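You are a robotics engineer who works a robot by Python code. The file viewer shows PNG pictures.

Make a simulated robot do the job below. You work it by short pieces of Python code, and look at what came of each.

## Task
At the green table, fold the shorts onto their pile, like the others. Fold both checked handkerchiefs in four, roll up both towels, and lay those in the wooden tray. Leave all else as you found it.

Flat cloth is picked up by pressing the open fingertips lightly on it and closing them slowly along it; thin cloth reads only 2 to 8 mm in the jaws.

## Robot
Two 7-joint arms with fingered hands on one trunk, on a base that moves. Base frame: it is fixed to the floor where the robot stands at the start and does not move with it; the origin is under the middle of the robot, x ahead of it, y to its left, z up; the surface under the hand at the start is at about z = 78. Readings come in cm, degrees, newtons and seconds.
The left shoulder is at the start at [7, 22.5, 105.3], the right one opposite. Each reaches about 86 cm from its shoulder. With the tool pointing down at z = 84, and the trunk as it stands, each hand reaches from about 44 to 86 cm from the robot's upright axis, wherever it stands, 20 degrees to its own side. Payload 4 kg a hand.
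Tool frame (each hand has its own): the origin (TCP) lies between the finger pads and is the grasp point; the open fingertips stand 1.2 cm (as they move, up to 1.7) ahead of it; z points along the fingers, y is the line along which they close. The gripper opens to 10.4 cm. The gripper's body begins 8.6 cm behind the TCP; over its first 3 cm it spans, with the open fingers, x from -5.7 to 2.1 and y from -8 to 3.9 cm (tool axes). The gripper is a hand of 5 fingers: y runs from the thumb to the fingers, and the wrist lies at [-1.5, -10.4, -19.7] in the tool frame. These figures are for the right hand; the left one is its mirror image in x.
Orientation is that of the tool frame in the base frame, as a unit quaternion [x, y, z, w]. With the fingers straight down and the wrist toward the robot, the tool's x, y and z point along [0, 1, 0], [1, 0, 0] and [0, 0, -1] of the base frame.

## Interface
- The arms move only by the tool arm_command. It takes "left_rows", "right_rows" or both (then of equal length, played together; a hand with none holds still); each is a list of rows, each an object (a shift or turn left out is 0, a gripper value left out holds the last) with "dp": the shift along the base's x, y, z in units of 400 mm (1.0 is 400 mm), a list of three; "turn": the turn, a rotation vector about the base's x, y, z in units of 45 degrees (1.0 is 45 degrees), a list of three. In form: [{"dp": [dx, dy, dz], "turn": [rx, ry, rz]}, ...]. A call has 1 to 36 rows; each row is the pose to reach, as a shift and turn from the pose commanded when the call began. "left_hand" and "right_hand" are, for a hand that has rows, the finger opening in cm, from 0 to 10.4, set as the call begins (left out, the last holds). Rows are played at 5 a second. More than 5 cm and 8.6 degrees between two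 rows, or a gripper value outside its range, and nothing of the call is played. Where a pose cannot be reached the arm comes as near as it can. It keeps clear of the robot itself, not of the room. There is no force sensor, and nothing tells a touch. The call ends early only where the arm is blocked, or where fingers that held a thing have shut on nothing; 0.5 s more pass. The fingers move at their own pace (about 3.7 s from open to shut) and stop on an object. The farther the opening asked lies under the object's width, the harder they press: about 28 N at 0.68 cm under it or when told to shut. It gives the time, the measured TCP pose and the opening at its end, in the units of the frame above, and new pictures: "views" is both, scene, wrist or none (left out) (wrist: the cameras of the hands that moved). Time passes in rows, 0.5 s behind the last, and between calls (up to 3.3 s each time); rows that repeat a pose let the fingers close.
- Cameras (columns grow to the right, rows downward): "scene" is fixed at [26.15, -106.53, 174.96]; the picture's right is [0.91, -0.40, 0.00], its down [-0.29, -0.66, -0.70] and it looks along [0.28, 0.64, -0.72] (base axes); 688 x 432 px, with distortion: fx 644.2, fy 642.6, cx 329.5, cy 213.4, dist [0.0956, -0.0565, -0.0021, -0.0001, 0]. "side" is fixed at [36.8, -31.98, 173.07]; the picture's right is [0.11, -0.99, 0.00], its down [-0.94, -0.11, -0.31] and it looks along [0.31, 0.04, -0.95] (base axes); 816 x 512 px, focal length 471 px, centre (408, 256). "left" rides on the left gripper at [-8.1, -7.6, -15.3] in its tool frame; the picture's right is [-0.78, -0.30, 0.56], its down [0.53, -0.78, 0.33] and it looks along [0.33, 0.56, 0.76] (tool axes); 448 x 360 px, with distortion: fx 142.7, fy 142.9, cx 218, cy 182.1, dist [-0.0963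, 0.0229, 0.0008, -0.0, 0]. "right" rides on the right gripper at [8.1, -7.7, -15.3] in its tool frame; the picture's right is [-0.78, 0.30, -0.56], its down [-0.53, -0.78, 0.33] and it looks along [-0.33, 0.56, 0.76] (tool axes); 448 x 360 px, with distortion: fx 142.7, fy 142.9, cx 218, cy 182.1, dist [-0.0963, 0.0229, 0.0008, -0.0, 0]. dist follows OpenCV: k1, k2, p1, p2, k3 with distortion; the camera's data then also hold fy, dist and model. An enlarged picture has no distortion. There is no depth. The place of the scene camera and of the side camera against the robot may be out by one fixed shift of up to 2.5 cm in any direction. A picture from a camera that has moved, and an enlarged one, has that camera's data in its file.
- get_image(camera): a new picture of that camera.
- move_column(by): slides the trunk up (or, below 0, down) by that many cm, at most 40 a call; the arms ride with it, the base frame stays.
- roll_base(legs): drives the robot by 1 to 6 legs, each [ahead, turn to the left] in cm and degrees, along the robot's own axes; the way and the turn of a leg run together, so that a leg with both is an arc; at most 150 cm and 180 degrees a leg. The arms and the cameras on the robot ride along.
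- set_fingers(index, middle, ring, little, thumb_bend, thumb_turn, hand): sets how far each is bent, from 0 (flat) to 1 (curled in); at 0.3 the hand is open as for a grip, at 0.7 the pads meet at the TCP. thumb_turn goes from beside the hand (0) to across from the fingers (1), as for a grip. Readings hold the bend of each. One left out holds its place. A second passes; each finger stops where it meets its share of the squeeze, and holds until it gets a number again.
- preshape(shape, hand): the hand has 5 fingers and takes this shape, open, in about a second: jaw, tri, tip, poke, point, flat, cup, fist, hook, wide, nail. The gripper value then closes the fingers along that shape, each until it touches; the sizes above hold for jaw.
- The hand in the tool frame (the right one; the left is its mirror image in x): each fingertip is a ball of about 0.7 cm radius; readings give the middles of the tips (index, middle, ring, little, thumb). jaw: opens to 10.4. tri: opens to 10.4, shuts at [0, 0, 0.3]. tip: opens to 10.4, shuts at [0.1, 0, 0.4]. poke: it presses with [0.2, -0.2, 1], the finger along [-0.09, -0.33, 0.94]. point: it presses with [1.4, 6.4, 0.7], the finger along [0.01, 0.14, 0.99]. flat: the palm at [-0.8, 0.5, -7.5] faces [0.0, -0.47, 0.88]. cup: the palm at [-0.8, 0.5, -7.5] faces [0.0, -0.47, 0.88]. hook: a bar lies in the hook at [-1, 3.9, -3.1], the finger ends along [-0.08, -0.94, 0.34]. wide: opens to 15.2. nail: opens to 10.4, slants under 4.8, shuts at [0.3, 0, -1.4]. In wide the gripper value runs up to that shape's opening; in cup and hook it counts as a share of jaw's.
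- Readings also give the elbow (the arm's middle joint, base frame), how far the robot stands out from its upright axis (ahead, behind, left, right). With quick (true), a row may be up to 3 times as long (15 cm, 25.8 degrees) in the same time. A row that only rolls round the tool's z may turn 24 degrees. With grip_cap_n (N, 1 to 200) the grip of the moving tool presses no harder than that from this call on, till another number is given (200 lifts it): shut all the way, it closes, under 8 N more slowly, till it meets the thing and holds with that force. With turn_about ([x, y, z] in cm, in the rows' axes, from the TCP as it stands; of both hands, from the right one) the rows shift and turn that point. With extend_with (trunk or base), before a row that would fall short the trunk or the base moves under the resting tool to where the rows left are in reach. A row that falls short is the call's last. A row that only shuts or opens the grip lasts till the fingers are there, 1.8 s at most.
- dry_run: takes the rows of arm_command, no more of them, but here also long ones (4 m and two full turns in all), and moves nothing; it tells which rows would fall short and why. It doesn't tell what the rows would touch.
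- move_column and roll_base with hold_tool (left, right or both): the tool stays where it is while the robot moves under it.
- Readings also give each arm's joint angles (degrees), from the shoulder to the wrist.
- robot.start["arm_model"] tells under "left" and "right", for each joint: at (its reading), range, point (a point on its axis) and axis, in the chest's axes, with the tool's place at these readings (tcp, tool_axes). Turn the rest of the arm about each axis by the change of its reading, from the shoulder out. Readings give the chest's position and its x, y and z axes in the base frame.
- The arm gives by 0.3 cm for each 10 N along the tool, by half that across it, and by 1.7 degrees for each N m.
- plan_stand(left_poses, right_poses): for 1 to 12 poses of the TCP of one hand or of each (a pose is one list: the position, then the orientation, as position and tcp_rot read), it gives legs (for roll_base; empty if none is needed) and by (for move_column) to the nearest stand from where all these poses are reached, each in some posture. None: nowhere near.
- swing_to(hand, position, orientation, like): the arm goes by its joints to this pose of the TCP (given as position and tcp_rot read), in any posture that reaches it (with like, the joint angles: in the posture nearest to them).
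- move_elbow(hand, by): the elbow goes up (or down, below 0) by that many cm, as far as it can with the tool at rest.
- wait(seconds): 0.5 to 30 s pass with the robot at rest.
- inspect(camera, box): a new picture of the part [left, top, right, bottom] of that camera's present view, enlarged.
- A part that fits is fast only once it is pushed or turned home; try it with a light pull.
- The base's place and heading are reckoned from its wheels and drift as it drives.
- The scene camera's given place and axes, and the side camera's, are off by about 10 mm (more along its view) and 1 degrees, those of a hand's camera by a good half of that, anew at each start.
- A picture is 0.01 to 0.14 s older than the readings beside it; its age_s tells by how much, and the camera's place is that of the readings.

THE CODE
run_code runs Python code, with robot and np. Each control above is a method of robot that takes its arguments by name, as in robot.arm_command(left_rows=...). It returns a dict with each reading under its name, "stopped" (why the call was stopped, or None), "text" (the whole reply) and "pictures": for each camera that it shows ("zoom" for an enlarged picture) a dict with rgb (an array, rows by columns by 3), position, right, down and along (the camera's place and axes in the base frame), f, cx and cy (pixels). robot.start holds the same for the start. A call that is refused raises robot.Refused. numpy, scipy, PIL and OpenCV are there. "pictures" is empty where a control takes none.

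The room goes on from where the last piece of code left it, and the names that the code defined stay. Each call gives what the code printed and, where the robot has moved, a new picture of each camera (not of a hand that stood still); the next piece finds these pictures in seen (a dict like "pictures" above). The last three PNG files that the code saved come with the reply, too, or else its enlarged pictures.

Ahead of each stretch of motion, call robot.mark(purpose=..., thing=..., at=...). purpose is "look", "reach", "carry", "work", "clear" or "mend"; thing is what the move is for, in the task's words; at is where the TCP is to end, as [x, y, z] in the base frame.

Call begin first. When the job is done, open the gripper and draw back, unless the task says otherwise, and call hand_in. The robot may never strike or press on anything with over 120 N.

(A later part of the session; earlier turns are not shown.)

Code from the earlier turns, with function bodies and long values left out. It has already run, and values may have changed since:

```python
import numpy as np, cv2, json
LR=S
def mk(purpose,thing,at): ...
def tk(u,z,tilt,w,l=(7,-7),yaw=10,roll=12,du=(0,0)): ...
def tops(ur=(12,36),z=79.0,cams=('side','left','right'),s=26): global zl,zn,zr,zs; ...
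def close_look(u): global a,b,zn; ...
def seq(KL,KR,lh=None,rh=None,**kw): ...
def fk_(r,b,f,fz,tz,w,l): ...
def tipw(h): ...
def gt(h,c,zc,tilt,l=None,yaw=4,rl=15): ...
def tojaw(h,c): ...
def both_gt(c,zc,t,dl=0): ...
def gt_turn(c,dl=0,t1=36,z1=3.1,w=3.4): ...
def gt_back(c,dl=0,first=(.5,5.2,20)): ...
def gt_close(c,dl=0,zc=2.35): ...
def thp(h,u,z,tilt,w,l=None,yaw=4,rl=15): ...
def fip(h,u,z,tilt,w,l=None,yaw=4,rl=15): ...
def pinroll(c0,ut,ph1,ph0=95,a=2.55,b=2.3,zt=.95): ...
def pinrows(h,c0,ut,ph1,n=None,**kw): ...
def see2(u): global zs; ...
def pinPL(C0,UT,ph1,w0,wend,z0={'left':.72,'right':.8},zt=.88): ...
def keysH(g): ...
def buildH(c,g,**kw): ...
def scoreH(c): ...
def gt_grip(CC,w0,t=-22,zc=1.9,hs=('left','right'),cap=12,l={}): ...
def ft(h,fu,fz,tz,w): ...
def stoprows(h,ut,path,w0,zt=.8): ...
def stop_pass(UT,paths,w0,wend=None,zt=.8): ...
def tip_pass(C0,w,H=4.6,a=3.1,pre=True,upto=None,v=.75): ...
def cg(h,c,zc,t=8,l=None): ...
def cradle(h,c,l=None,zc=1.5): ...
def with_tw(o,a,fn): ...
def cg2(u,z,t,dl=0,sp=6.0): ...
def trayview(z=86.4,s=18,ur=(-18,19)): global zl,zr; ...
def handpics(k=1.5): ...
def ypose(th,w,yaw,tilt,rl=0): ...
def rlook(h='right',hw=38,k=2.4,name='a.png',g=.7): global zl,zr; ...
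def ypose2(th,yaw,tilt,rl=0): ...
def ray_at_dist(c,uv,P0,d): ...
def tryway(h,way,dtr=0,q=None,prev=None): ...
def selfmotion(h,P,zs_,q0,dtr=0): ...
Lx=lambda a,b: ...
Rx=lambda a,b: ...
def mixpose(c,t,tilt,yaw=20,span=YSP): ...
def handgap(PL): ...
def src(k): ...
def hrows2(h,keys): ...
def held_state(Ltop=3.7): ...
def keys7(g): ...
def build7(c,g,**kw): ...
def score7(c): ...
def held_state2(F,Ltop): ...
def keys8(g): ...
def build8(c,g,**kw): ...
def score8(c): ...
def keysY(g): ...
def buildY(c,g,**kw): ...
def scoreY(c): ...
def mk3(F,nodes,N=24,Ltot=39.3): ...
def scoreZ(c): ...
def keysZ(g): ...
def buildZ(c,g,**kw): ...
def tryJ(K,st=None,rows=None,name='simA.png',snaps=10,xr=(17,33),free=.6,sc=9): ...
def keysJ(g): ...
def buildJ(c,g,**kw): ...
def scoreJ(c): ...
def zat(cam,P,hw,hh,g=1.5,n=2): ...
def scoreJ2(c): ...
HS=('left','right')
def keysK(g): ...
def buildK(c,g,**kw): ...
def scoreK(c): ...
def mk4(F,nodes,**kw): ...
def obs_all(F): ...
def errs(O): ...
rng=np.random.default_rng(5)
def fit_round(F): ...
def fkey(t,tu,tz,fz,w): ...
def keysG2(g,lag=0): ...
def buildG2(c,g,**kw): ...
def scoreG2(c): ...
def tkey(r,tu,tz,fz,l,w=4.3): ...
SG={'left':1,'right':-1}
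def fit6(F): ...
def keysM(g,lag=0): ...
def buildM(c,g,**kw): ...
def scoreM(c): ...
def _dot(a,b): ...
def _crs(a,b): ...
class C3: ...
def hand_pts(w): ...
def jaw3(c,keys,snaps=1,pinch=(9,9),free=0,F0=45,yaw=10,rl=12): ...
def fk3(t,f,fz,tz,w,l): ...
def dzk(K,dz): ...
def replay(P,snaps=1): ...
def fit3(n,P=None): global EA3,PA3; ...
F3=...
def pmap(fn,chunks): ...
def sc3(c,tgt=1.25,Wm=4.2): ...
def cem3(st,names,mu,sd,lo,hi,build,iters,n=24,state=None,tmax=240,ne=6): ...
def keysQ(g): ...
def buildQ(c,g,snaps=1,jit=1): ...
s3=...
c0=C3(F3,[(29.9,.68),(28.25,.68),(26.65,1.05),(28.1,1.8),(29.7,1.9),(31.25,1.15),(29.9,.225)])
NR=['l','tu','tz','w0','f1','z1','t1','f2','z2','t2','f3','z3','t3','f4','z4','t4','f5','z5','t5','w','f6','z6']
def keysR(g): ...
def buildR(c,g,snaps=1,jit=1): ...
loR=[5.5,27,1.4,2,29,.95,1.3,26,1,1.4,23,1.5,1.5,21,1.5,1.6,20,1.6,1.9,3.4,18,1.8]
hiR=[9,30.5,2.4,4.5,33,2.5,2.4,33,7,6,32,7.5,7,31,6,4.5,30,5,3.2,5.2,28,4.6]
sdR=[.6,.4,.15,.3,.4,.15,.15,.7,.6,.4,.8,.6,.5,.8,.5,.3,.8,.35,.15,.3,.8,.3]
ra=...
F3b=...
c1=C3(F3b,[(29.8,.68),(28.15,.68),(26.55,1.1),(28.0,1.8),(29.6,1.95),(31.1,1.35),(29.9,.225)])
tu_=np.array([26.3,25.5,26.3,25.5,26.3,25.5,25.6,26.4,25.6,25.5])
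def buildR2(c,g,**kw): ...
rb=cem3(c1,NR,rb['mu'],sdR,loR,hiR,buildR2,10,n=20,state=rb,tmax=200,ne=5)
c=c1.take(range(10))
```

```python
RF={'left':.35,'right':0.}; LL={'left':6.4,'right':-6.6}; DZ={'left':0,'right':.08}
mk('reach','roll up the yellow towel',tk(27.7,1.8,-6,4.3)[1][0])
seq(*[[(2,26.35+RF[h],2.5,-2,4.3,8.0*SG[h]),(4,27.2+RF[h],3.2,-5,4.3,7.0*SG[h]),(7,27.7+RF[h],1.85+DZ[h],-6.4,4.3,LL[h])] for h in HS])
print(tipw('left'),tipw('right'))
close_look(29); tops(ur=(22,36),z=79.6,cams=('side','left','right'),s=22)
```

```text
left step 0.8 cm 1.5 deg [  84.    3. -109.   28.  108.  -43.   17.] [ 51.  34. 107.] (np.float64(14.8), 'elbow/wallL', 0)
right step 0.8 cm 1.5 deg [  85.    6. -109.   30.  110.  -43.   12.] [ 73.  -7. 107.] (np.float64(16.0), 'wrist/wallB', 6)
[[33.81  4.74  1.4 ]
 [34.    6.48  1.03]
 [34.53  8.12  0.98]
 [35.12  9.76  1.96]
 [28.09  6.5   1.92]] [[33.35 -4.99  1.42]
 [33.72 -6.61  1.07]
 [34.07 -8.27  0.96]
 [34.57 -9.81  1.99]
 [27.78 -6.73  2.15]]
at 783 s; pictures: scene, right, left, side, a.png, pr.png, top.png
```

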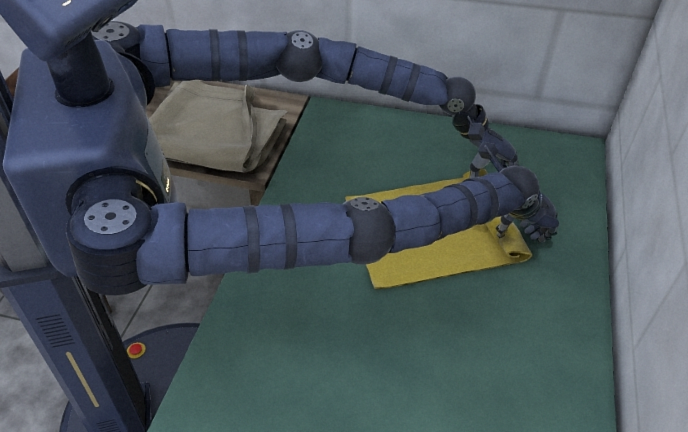

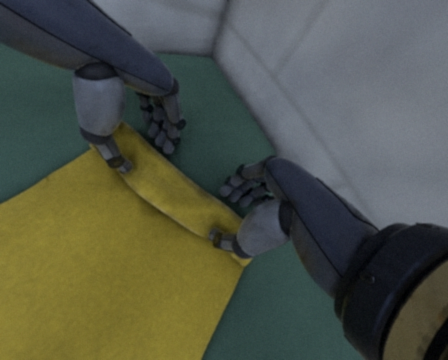

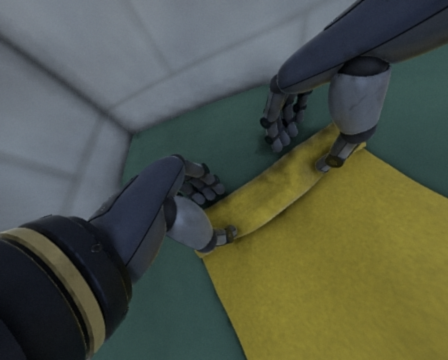

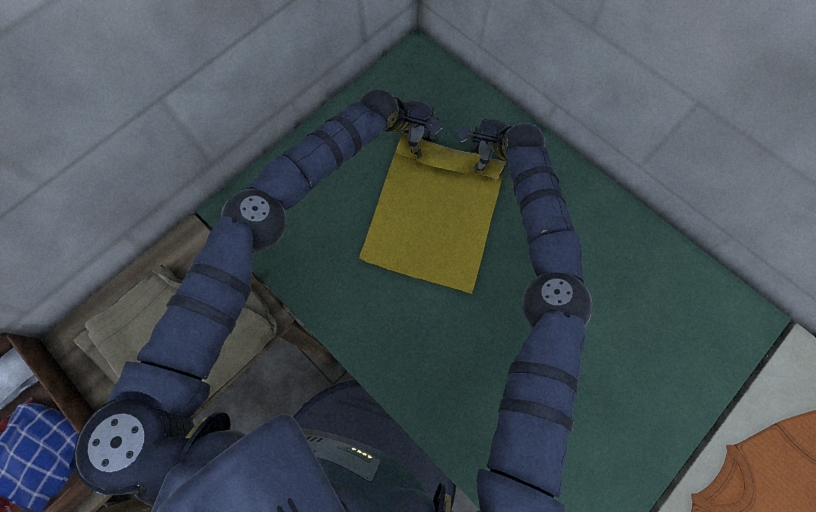

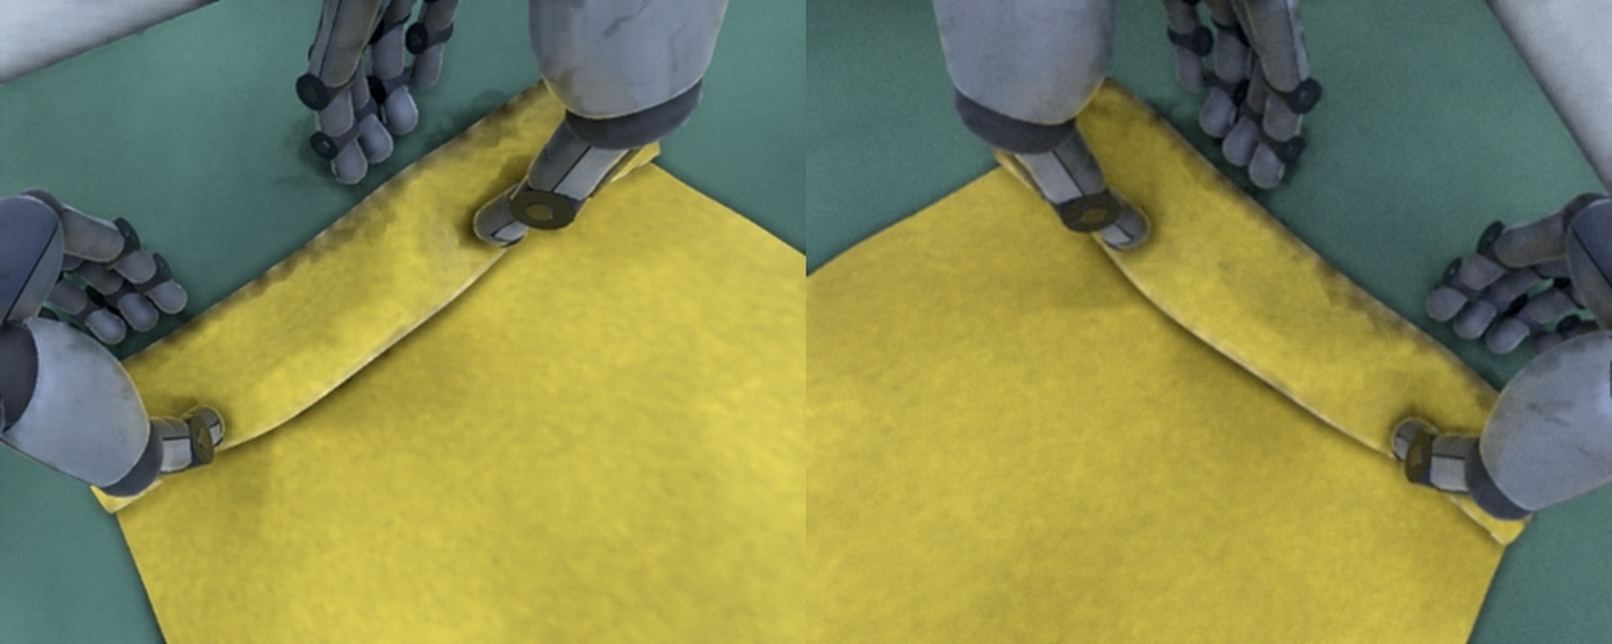

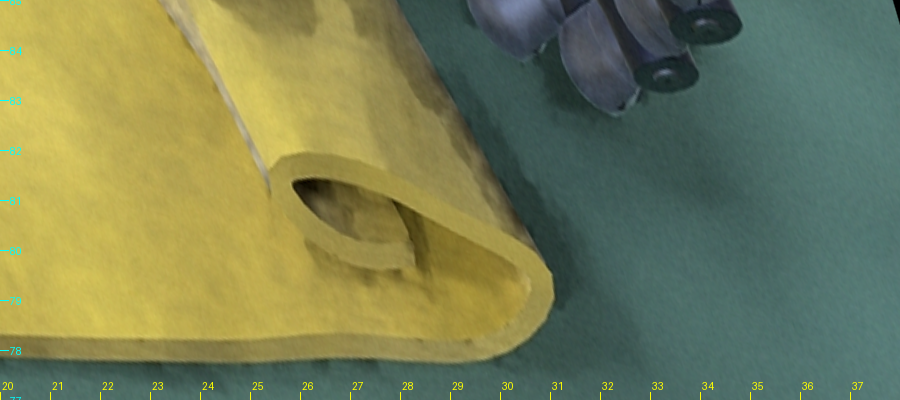

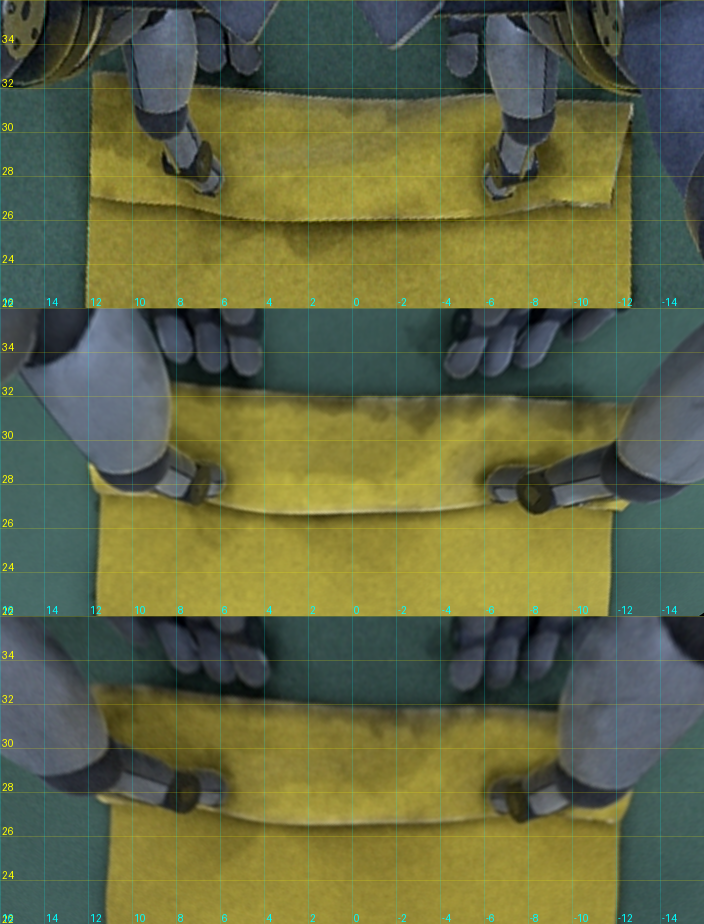

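```python
RF={'left':.5,'right':.1}
mk('work','roll up the yellow towel',tk(28.4,1.6,-8,1.3)[1][0])
seq(*[[fk_(6,RF[h],31.1,1.2+DZ[h]/2,1.62+DZ[h],1.3,LL[h]),fk_(7,RF[h],31.1,1.2+DZ[h]/2,1.62+DZ[h],1.3,LL[h])] for h in HS],lh=1.0,rh=1.0)
print(tipw('left'),tipw('right'),LR['left_gripper_width'],LR['right_gripper_width'])
close_look(29); tops(ur=(22,36),z=79.6,cams=('side','left','right'),s=22)
```

```text
left step 0.2 cm 0.3 deg [  85.    5. -109.   31.  106.  -43.   19.] [ 51.  35. 107.] (np.float64(16.4), 'cam/green', 1)
right step 0.2 cm 0.4 deg [  85.    7. -107.   30.  110.  -45.   11.] [ 73.  -7. 107.] (np.float64(15.7), 'wrist/wallB', 2)
[[31.16  5.33  1.44]
 [31.48  6.92  1.28]
 [31.29  8.78  1.12]
 [32.   10.32  2.09]
 [29.41  6.17  1.79]] [[ 30.93  -5.61   1.42]
 [ 31.15  -7.35   1.14]
 [ 30.99  -9.04   1.16]
 [ 31.61 -10.68   2.  ]
 [ 29.07  -6.59   1.76]] 0.5 0.72
at 785 s; pictures: scene, right, left, side, a.png, pr.png, top.png
```

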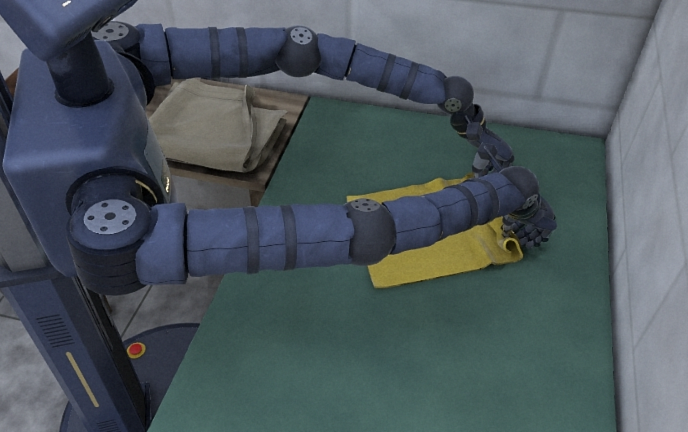

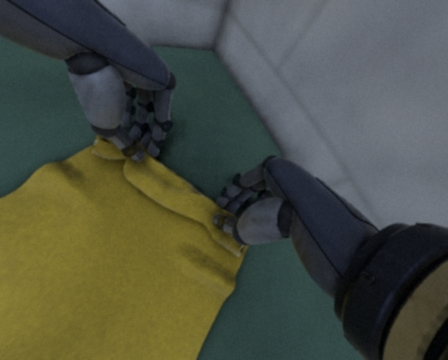

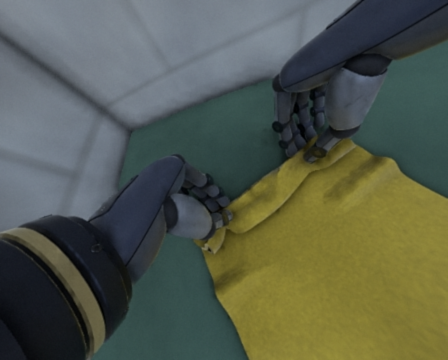

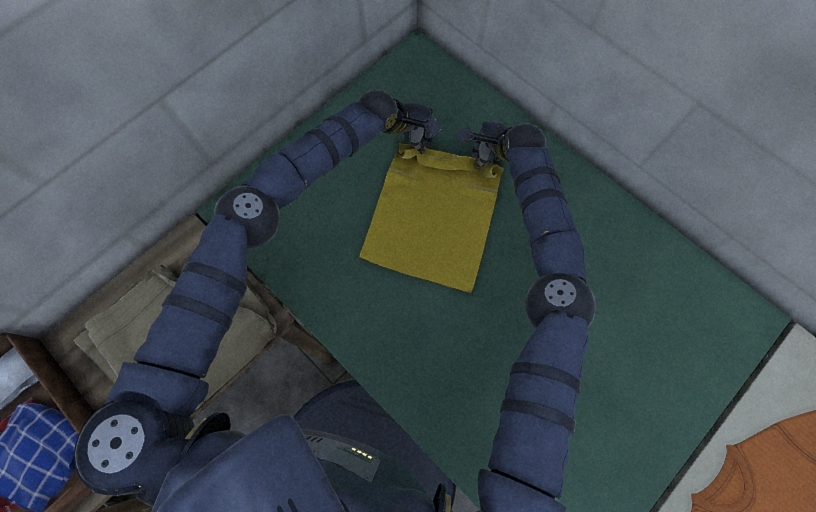

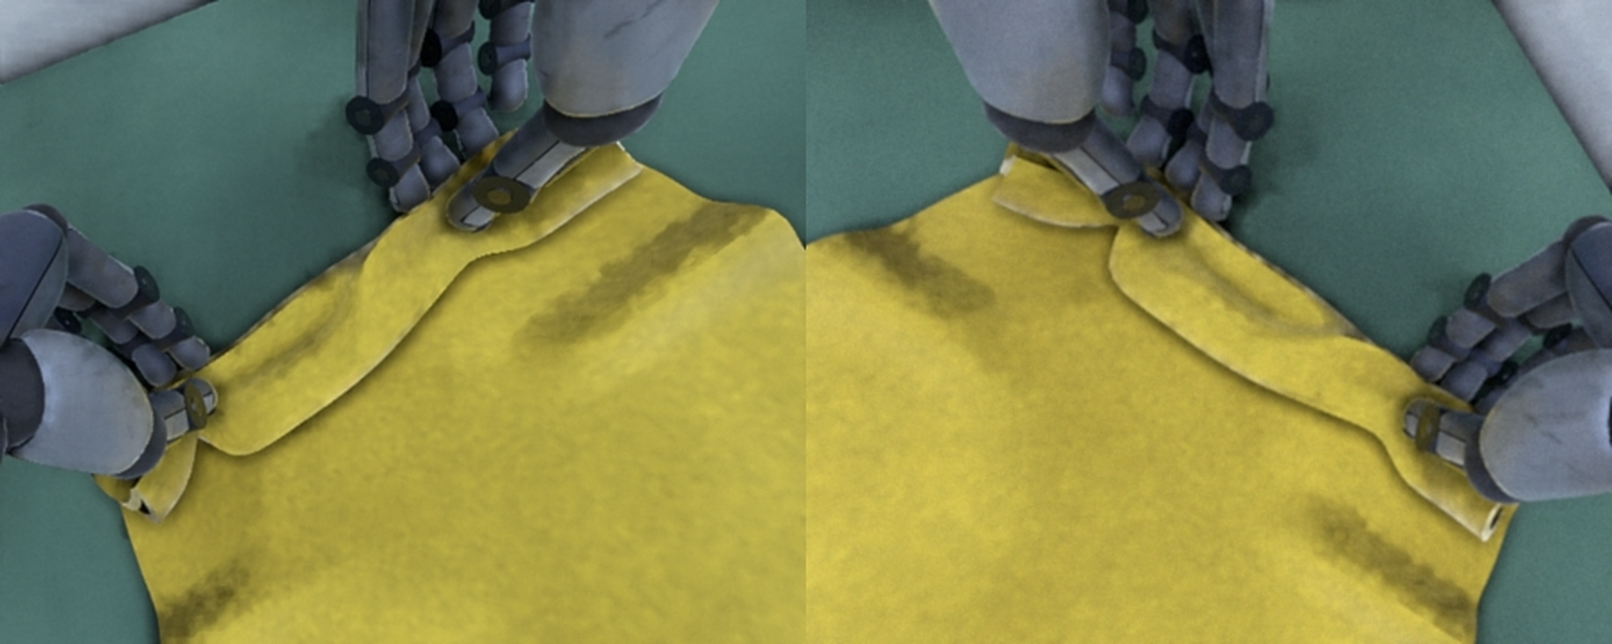

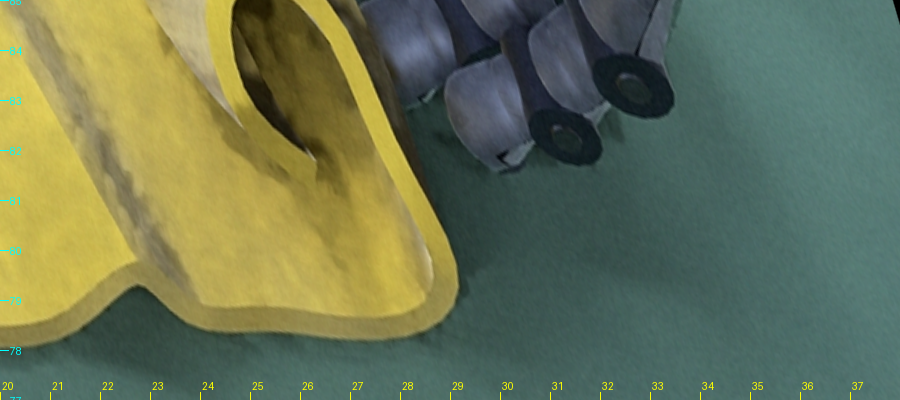

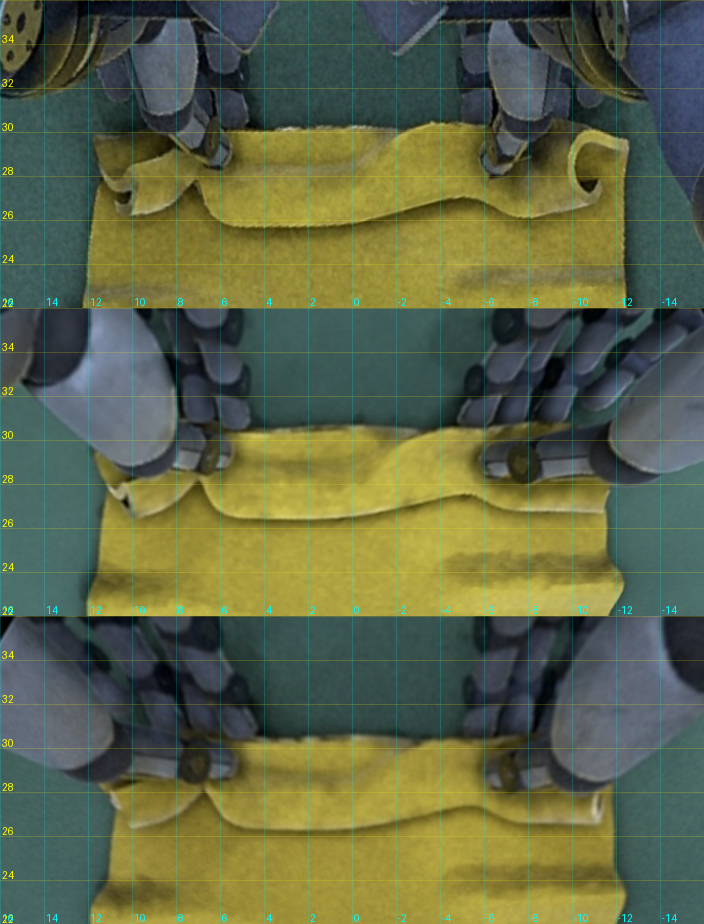

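```python
s3b=s3.replace("0,1),.75)","0,1),.55)"); exec(s3b)
c2=C3(F3b,[(29.8,.68),(28.15,.68),(26.55,1.1),(28.0,1.8),(29.6,1.95),(31.1,1.35),(29.9,.225)])
jaw3(c2,[(0,25.2,1.1,.5,5.5,8.2),(.4,25.6,1.1,.5,6,8.2)],1); c2.run(.15); c2.wv[:]=99; c2.log=[]
jaw3(c2,[(0,27.6,3.2,-6.4,4.3,6.5),(.25,27.6,1.85,-6.4,4.3,6.5),fk3(.9,31.1,1.15,1.65,1.3,6.5),fk3(1.2,31.1,1.15,1.65,1.3,6.5)],3,pinch=(.25,9),F0=400)
print(c2.wv.round(2),c2.fth.round()); print(np.round(c2.dims()[1:4],1)[:,:,[0,4,7]].transpose(1,0,2).reshape(10,-1))
NS=['f2','z2','t2','f3','z3','t3','f4','z4','t4','f5','z5','t5','w','f6','z6']
def keysS(g):
    l=6.5; w=1.3
    return [fk3(0,31.1,1.15,1.65,w,l),fk3(.4,g['f2'],g['z2'],g['t2'],w,l),fk3(.8,g['f3'],g['z3'],g['t3'],w,l),fk3(1.2,g['f4'],g['z4'],g['t4'],w,l),fk3(1.8,g['f5'],g['z5'],g['t5'],g['w'],l),fk3(2.15,g['f6'],g['z6'],2.25,g['w'],l)]
def buildS(c,g,snaps=1,jit=1):
    g=dict(g); du=rng.uniform(-.3,.3,c.B)*jit; dz=rng.uniform(-.12,.12,c.B)*jit
    for k in '3456': g['f'+k]=g['f'+k]+du
    for k in '456': g['z'+k]=g['z'+k]+dz
    K=keysS(g); mf=c.F[:,2].copy(); c.F=c.F.copy(); c.F[:,2]=3.5; jaw3(c,K[:4],max(1,snaps*6//10),pinch=(0,9),F0=400); c.F[:,2]=mf
    jaw3(c,[(k[0]-1.2,)+k[1:] for k in K[3:]],max(1,snaps*4//10)); s1=sc3(c); c.run(.35); return (s1+sc3(c))/2+.15*(np.minimum(c.dims()[3],3).mean(1)-2.5)
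base=c2.log
for v_,nm_ in (([30.1,2.66,1.78,26.7,4.1,2.0,25.55,2.6,2.0,25.7,3.0,2.3,4.9,21.4,2.0],'simA.png'),([30.3,4.4,3.4,26.6,5.4,3.5,24.0,2.6,2.0,24.0,2.6,2.3,4.6,22,2.4],'simB.png')):
    c=c2.take(range(10)); c.log=list(base[1:]); print(buildS(c,dict(zip(NS,v_)),10,0).round(2)); c.draw(nm_,sc=8)
```

```text
[0.55 0.55 0.55 0.55 0.55 0.55 0.55 0.55 0.55 0.55] [ 74.  89. 101. 153.  72. 180.  78.  90. 151.  83.]
[[26.6 27.  26.4 31.6 30.4 31.3  1.3  2.1  1.3]
 [26.6 27.2 26.4 31.6 30.3 31.4  1.3  2.4  1.5]
 [26.4 27.  26.3 31.3 30.4 31.4  1.9  2.4  1.5]
 [26.3 26.7 26.2 31.1 30.3 31.   2.2  2.5  2. ]
 [26.5 27.2 26.5 31.6 30.3 31.5  1.3  2.3  1.3]
 [26.3 26.6 26.2 31.1 30.3 31.   2.2  2.5  2.1]
 [26.6 27.2 26.5 31.6 30.2 31.5  1.3  2.3  1.3]
 [26.3 26.9 26.3 31.1 30.4 31.2  2.1  2.4  1.9]
 [26.5 26.9 26.3 31.2 30.3 31.1  2.2  2.6  2.1]
 [26.3 27.  26.3 31.2 30.3 31.4  1.9  2.4  1.4]]
[-0.55  0.83  0.8   0.79 -0.45  0.87  0.79  0.7   0.79  0.87]
[-0.3  -0.01 -0.07  0.72 -0.14  0.87 -0.33  0.44  0.48  0.38]
at 785 s; pictures: simA.png, simB.png
```

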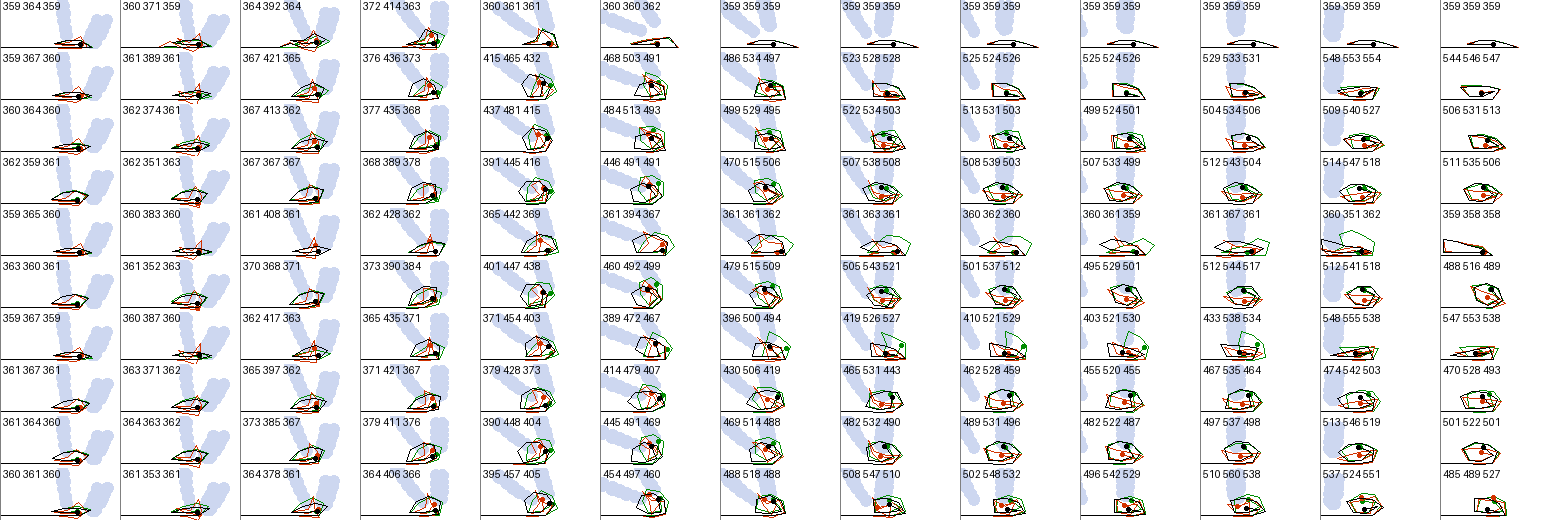

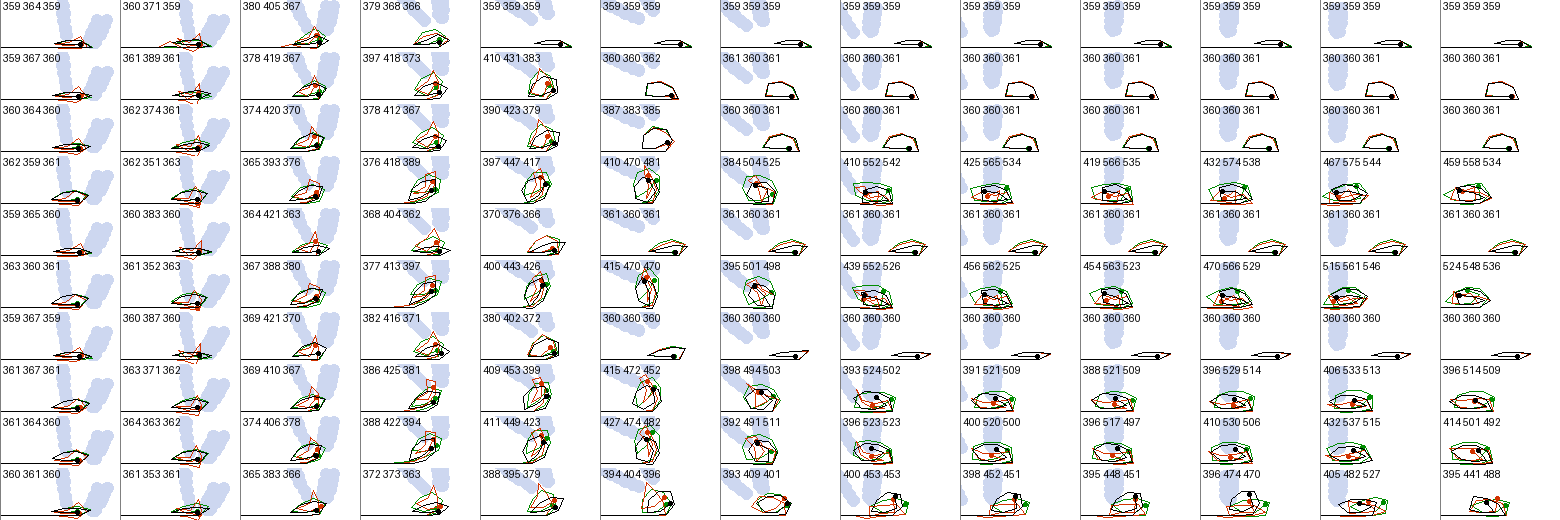

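```python
RF={'left':.4,'right':.1}
mk('work','roll up the yellow towel',tk(26,2.9,44,1.3)[1][0])
seq(*[[fk_(4,RF[h],30.9,3.3,2.7,1.3,LL[h]+.05*SG[h]),fk_(8,RF[h],29.7,4.7,3.1,1.3,LL[h]+.15*SG[h]),fk_(11,RF[h],27.9,4.95,3.0,1.3,LL[h]+.2*SG[h])] for h in HS])
print(tipw('left'),tipw('right'),LR['left_gripper_width'],LR['right_gripper_width'])
close_look(28); tops(ur=(20,34),z=80.5,cams=('side',),s=26)
```

```text
left step 0.7 cm 5.6 deg [  74.   26. -107.   83.  -23.  -52.  128.] [ 42.  44. 102.] (np.float64(5.2), 'wrist/green', 10)
right step 0.7 cm 5.6 deg [ 66.  32. -94.  84. -29. -43. 121.] [ 74. -22.  99.] (np.float64(5.2), 'wrist/green', 10)
[[28.24  6.16  4.93]
 [28.47  7.85  4.6 ]
 [28.52  9.47  4.52]
 [28.19 11.17  5.12]
 [26.41  6.7   3.18]] [[ 27.66  -6.3    4.77]
 [ 27.94  -7.92   4.27]
 [ 27.44  -9.6    3.82]
 [ 26.98 -11.35   4.5 ]
 [ 26.19  -6.84   3.29]] 1.04 0.32
at 788 s; pictures: scene, right, left, side, a.png, pr.png, top.png
```

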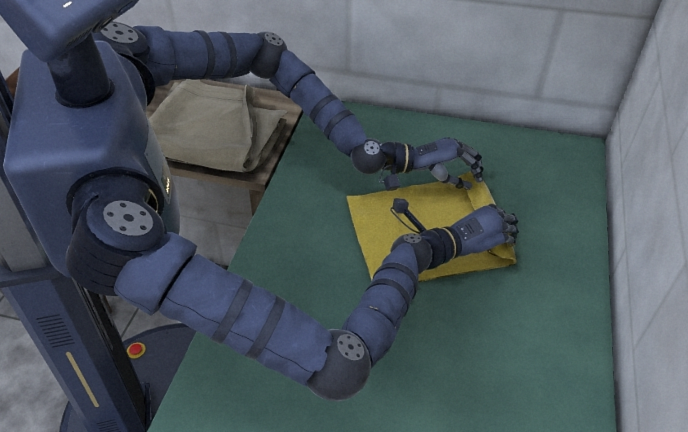

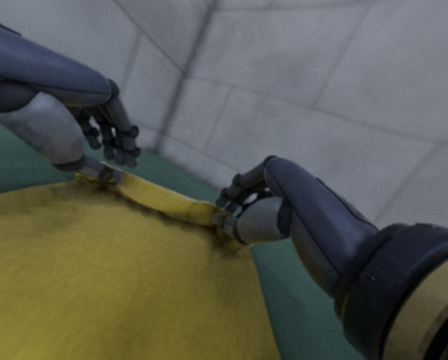

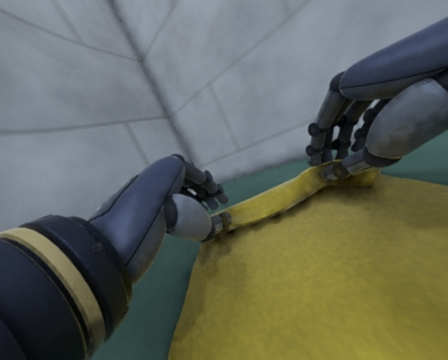

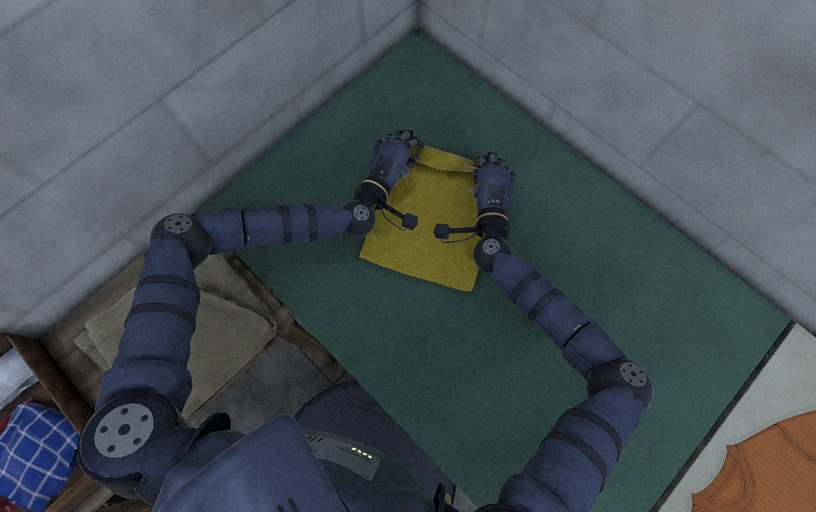

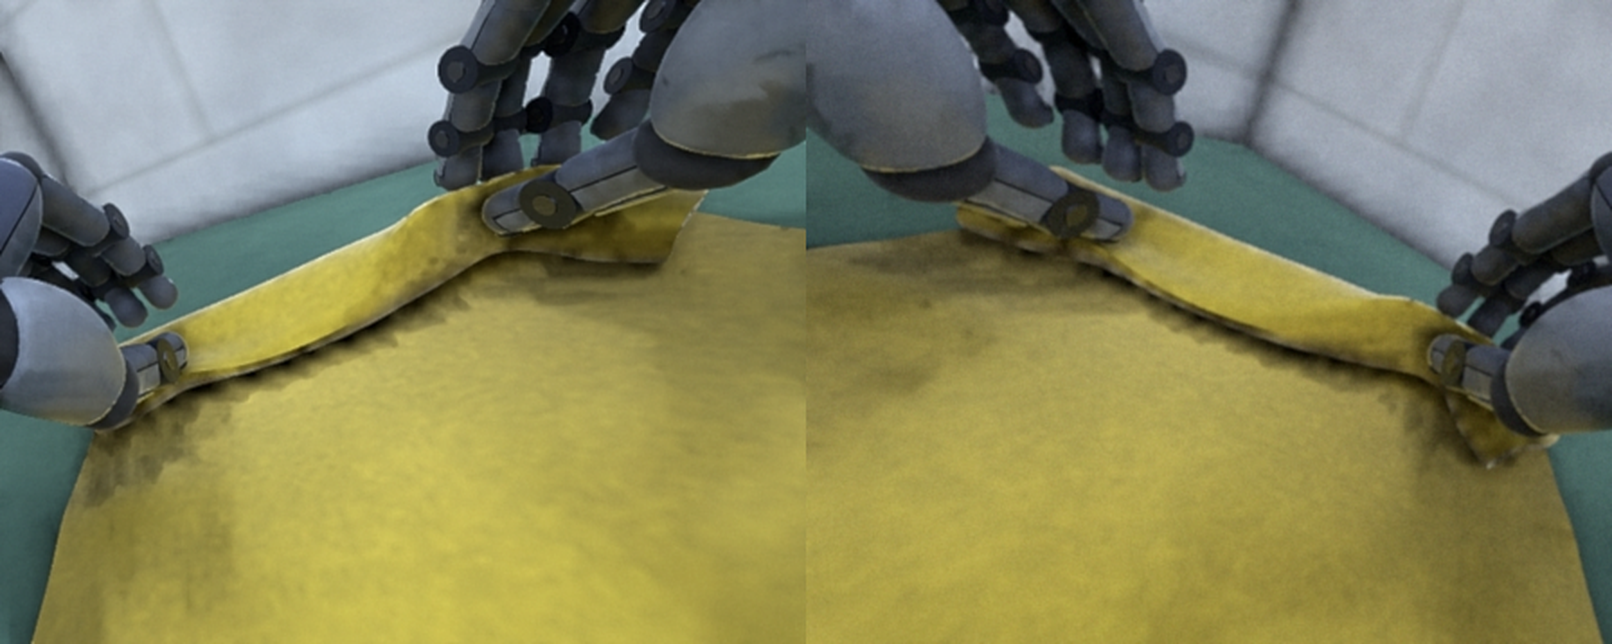

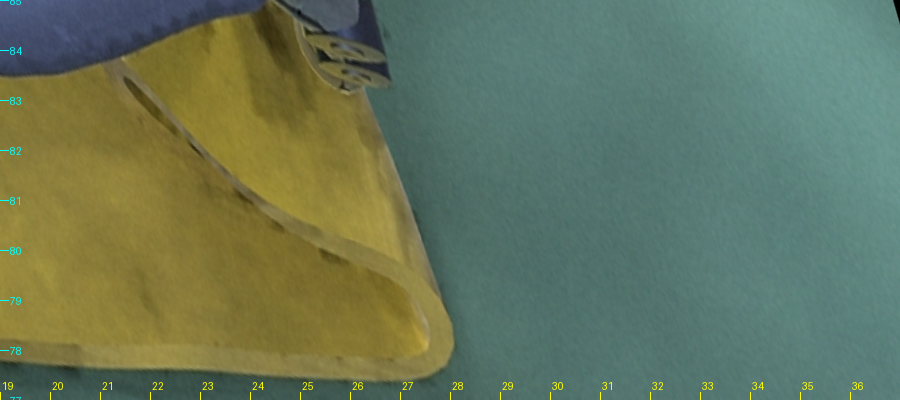

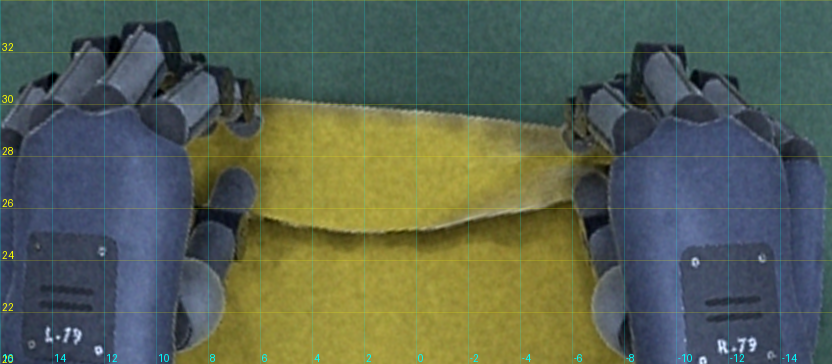

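```python
mk('mend','roll up the yellow towel',tk(26.5,3.2,3,4.3)[1][0])
seq([fk_(4,.4,29.6,5.0,3.6,1.3,6.5),fk_(9,.4,31.4,3.9,3.6,1.3,6.5)],[fk_(4,.1,29.7,4.2,2.8,1.3,-6.9),fk_(9,.1,31.6,2.7,2.5,1.3,-7.0)])
seq([(5,26.3,3.7,2,4.3,6.7)],[(2,28.2,2.9,3,2.5,-7),(5,26.0,3.7,2,4.3,-6.8)],lh=4.4,rh=4.4)
print(tipw('left'),tipw('right'),LR['left_gripper_width'],LR['right_gripper_width'])
close_look(28); tops(ur=(21,35),z=79.4,cams=('side','left','right'),s=22)
```

```text
left step 0.4 cm 4.7 deg [  94.   14. -124.   58.   79.  -24.   60.] [ 48.  39. 112.] (np.float64(6.6), 'wrist/green', 0)
right step 0.4 cm 5.2 deg [  95.   14. -128.   55.  100.  -20.   40.] [ 75. -11. 112.] (np.float64(6.4), 'wrist/green', 0)
left step 0.2 cm 1.2 deg [  92.   14. -118.   56.   87.  -30.   48.] [ 48.  40. 111.] (np.float64(14.3), 'elbow/wallL', 4)
right step 0.7 cm 0.9 deg [  93.   17. -120.   57.   95.  -28.   39.] [ 76. -13. 112.] (np.float64(16.2), 'wrist/green', 0)
[[32.09  5.22  3.89]
 [32.44  6.88  3.75]
 [32.68  8.48  3.7 ]
 [33.12 10.15  4.6 ]
 [26.37  6.8   3.65]] [[ 31.76  -5.27   3.94]
 [ 31.99  -6.93   3.67]
 [ 32.34  -8.59   3.73]
 [ 32.71 -10.32   4.49]
 [ 25.94  -6.85   3.65]] 4.46 4.25
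at 792 s; pictures: scene, right, left, side, a.png, pr.png, top.png
```

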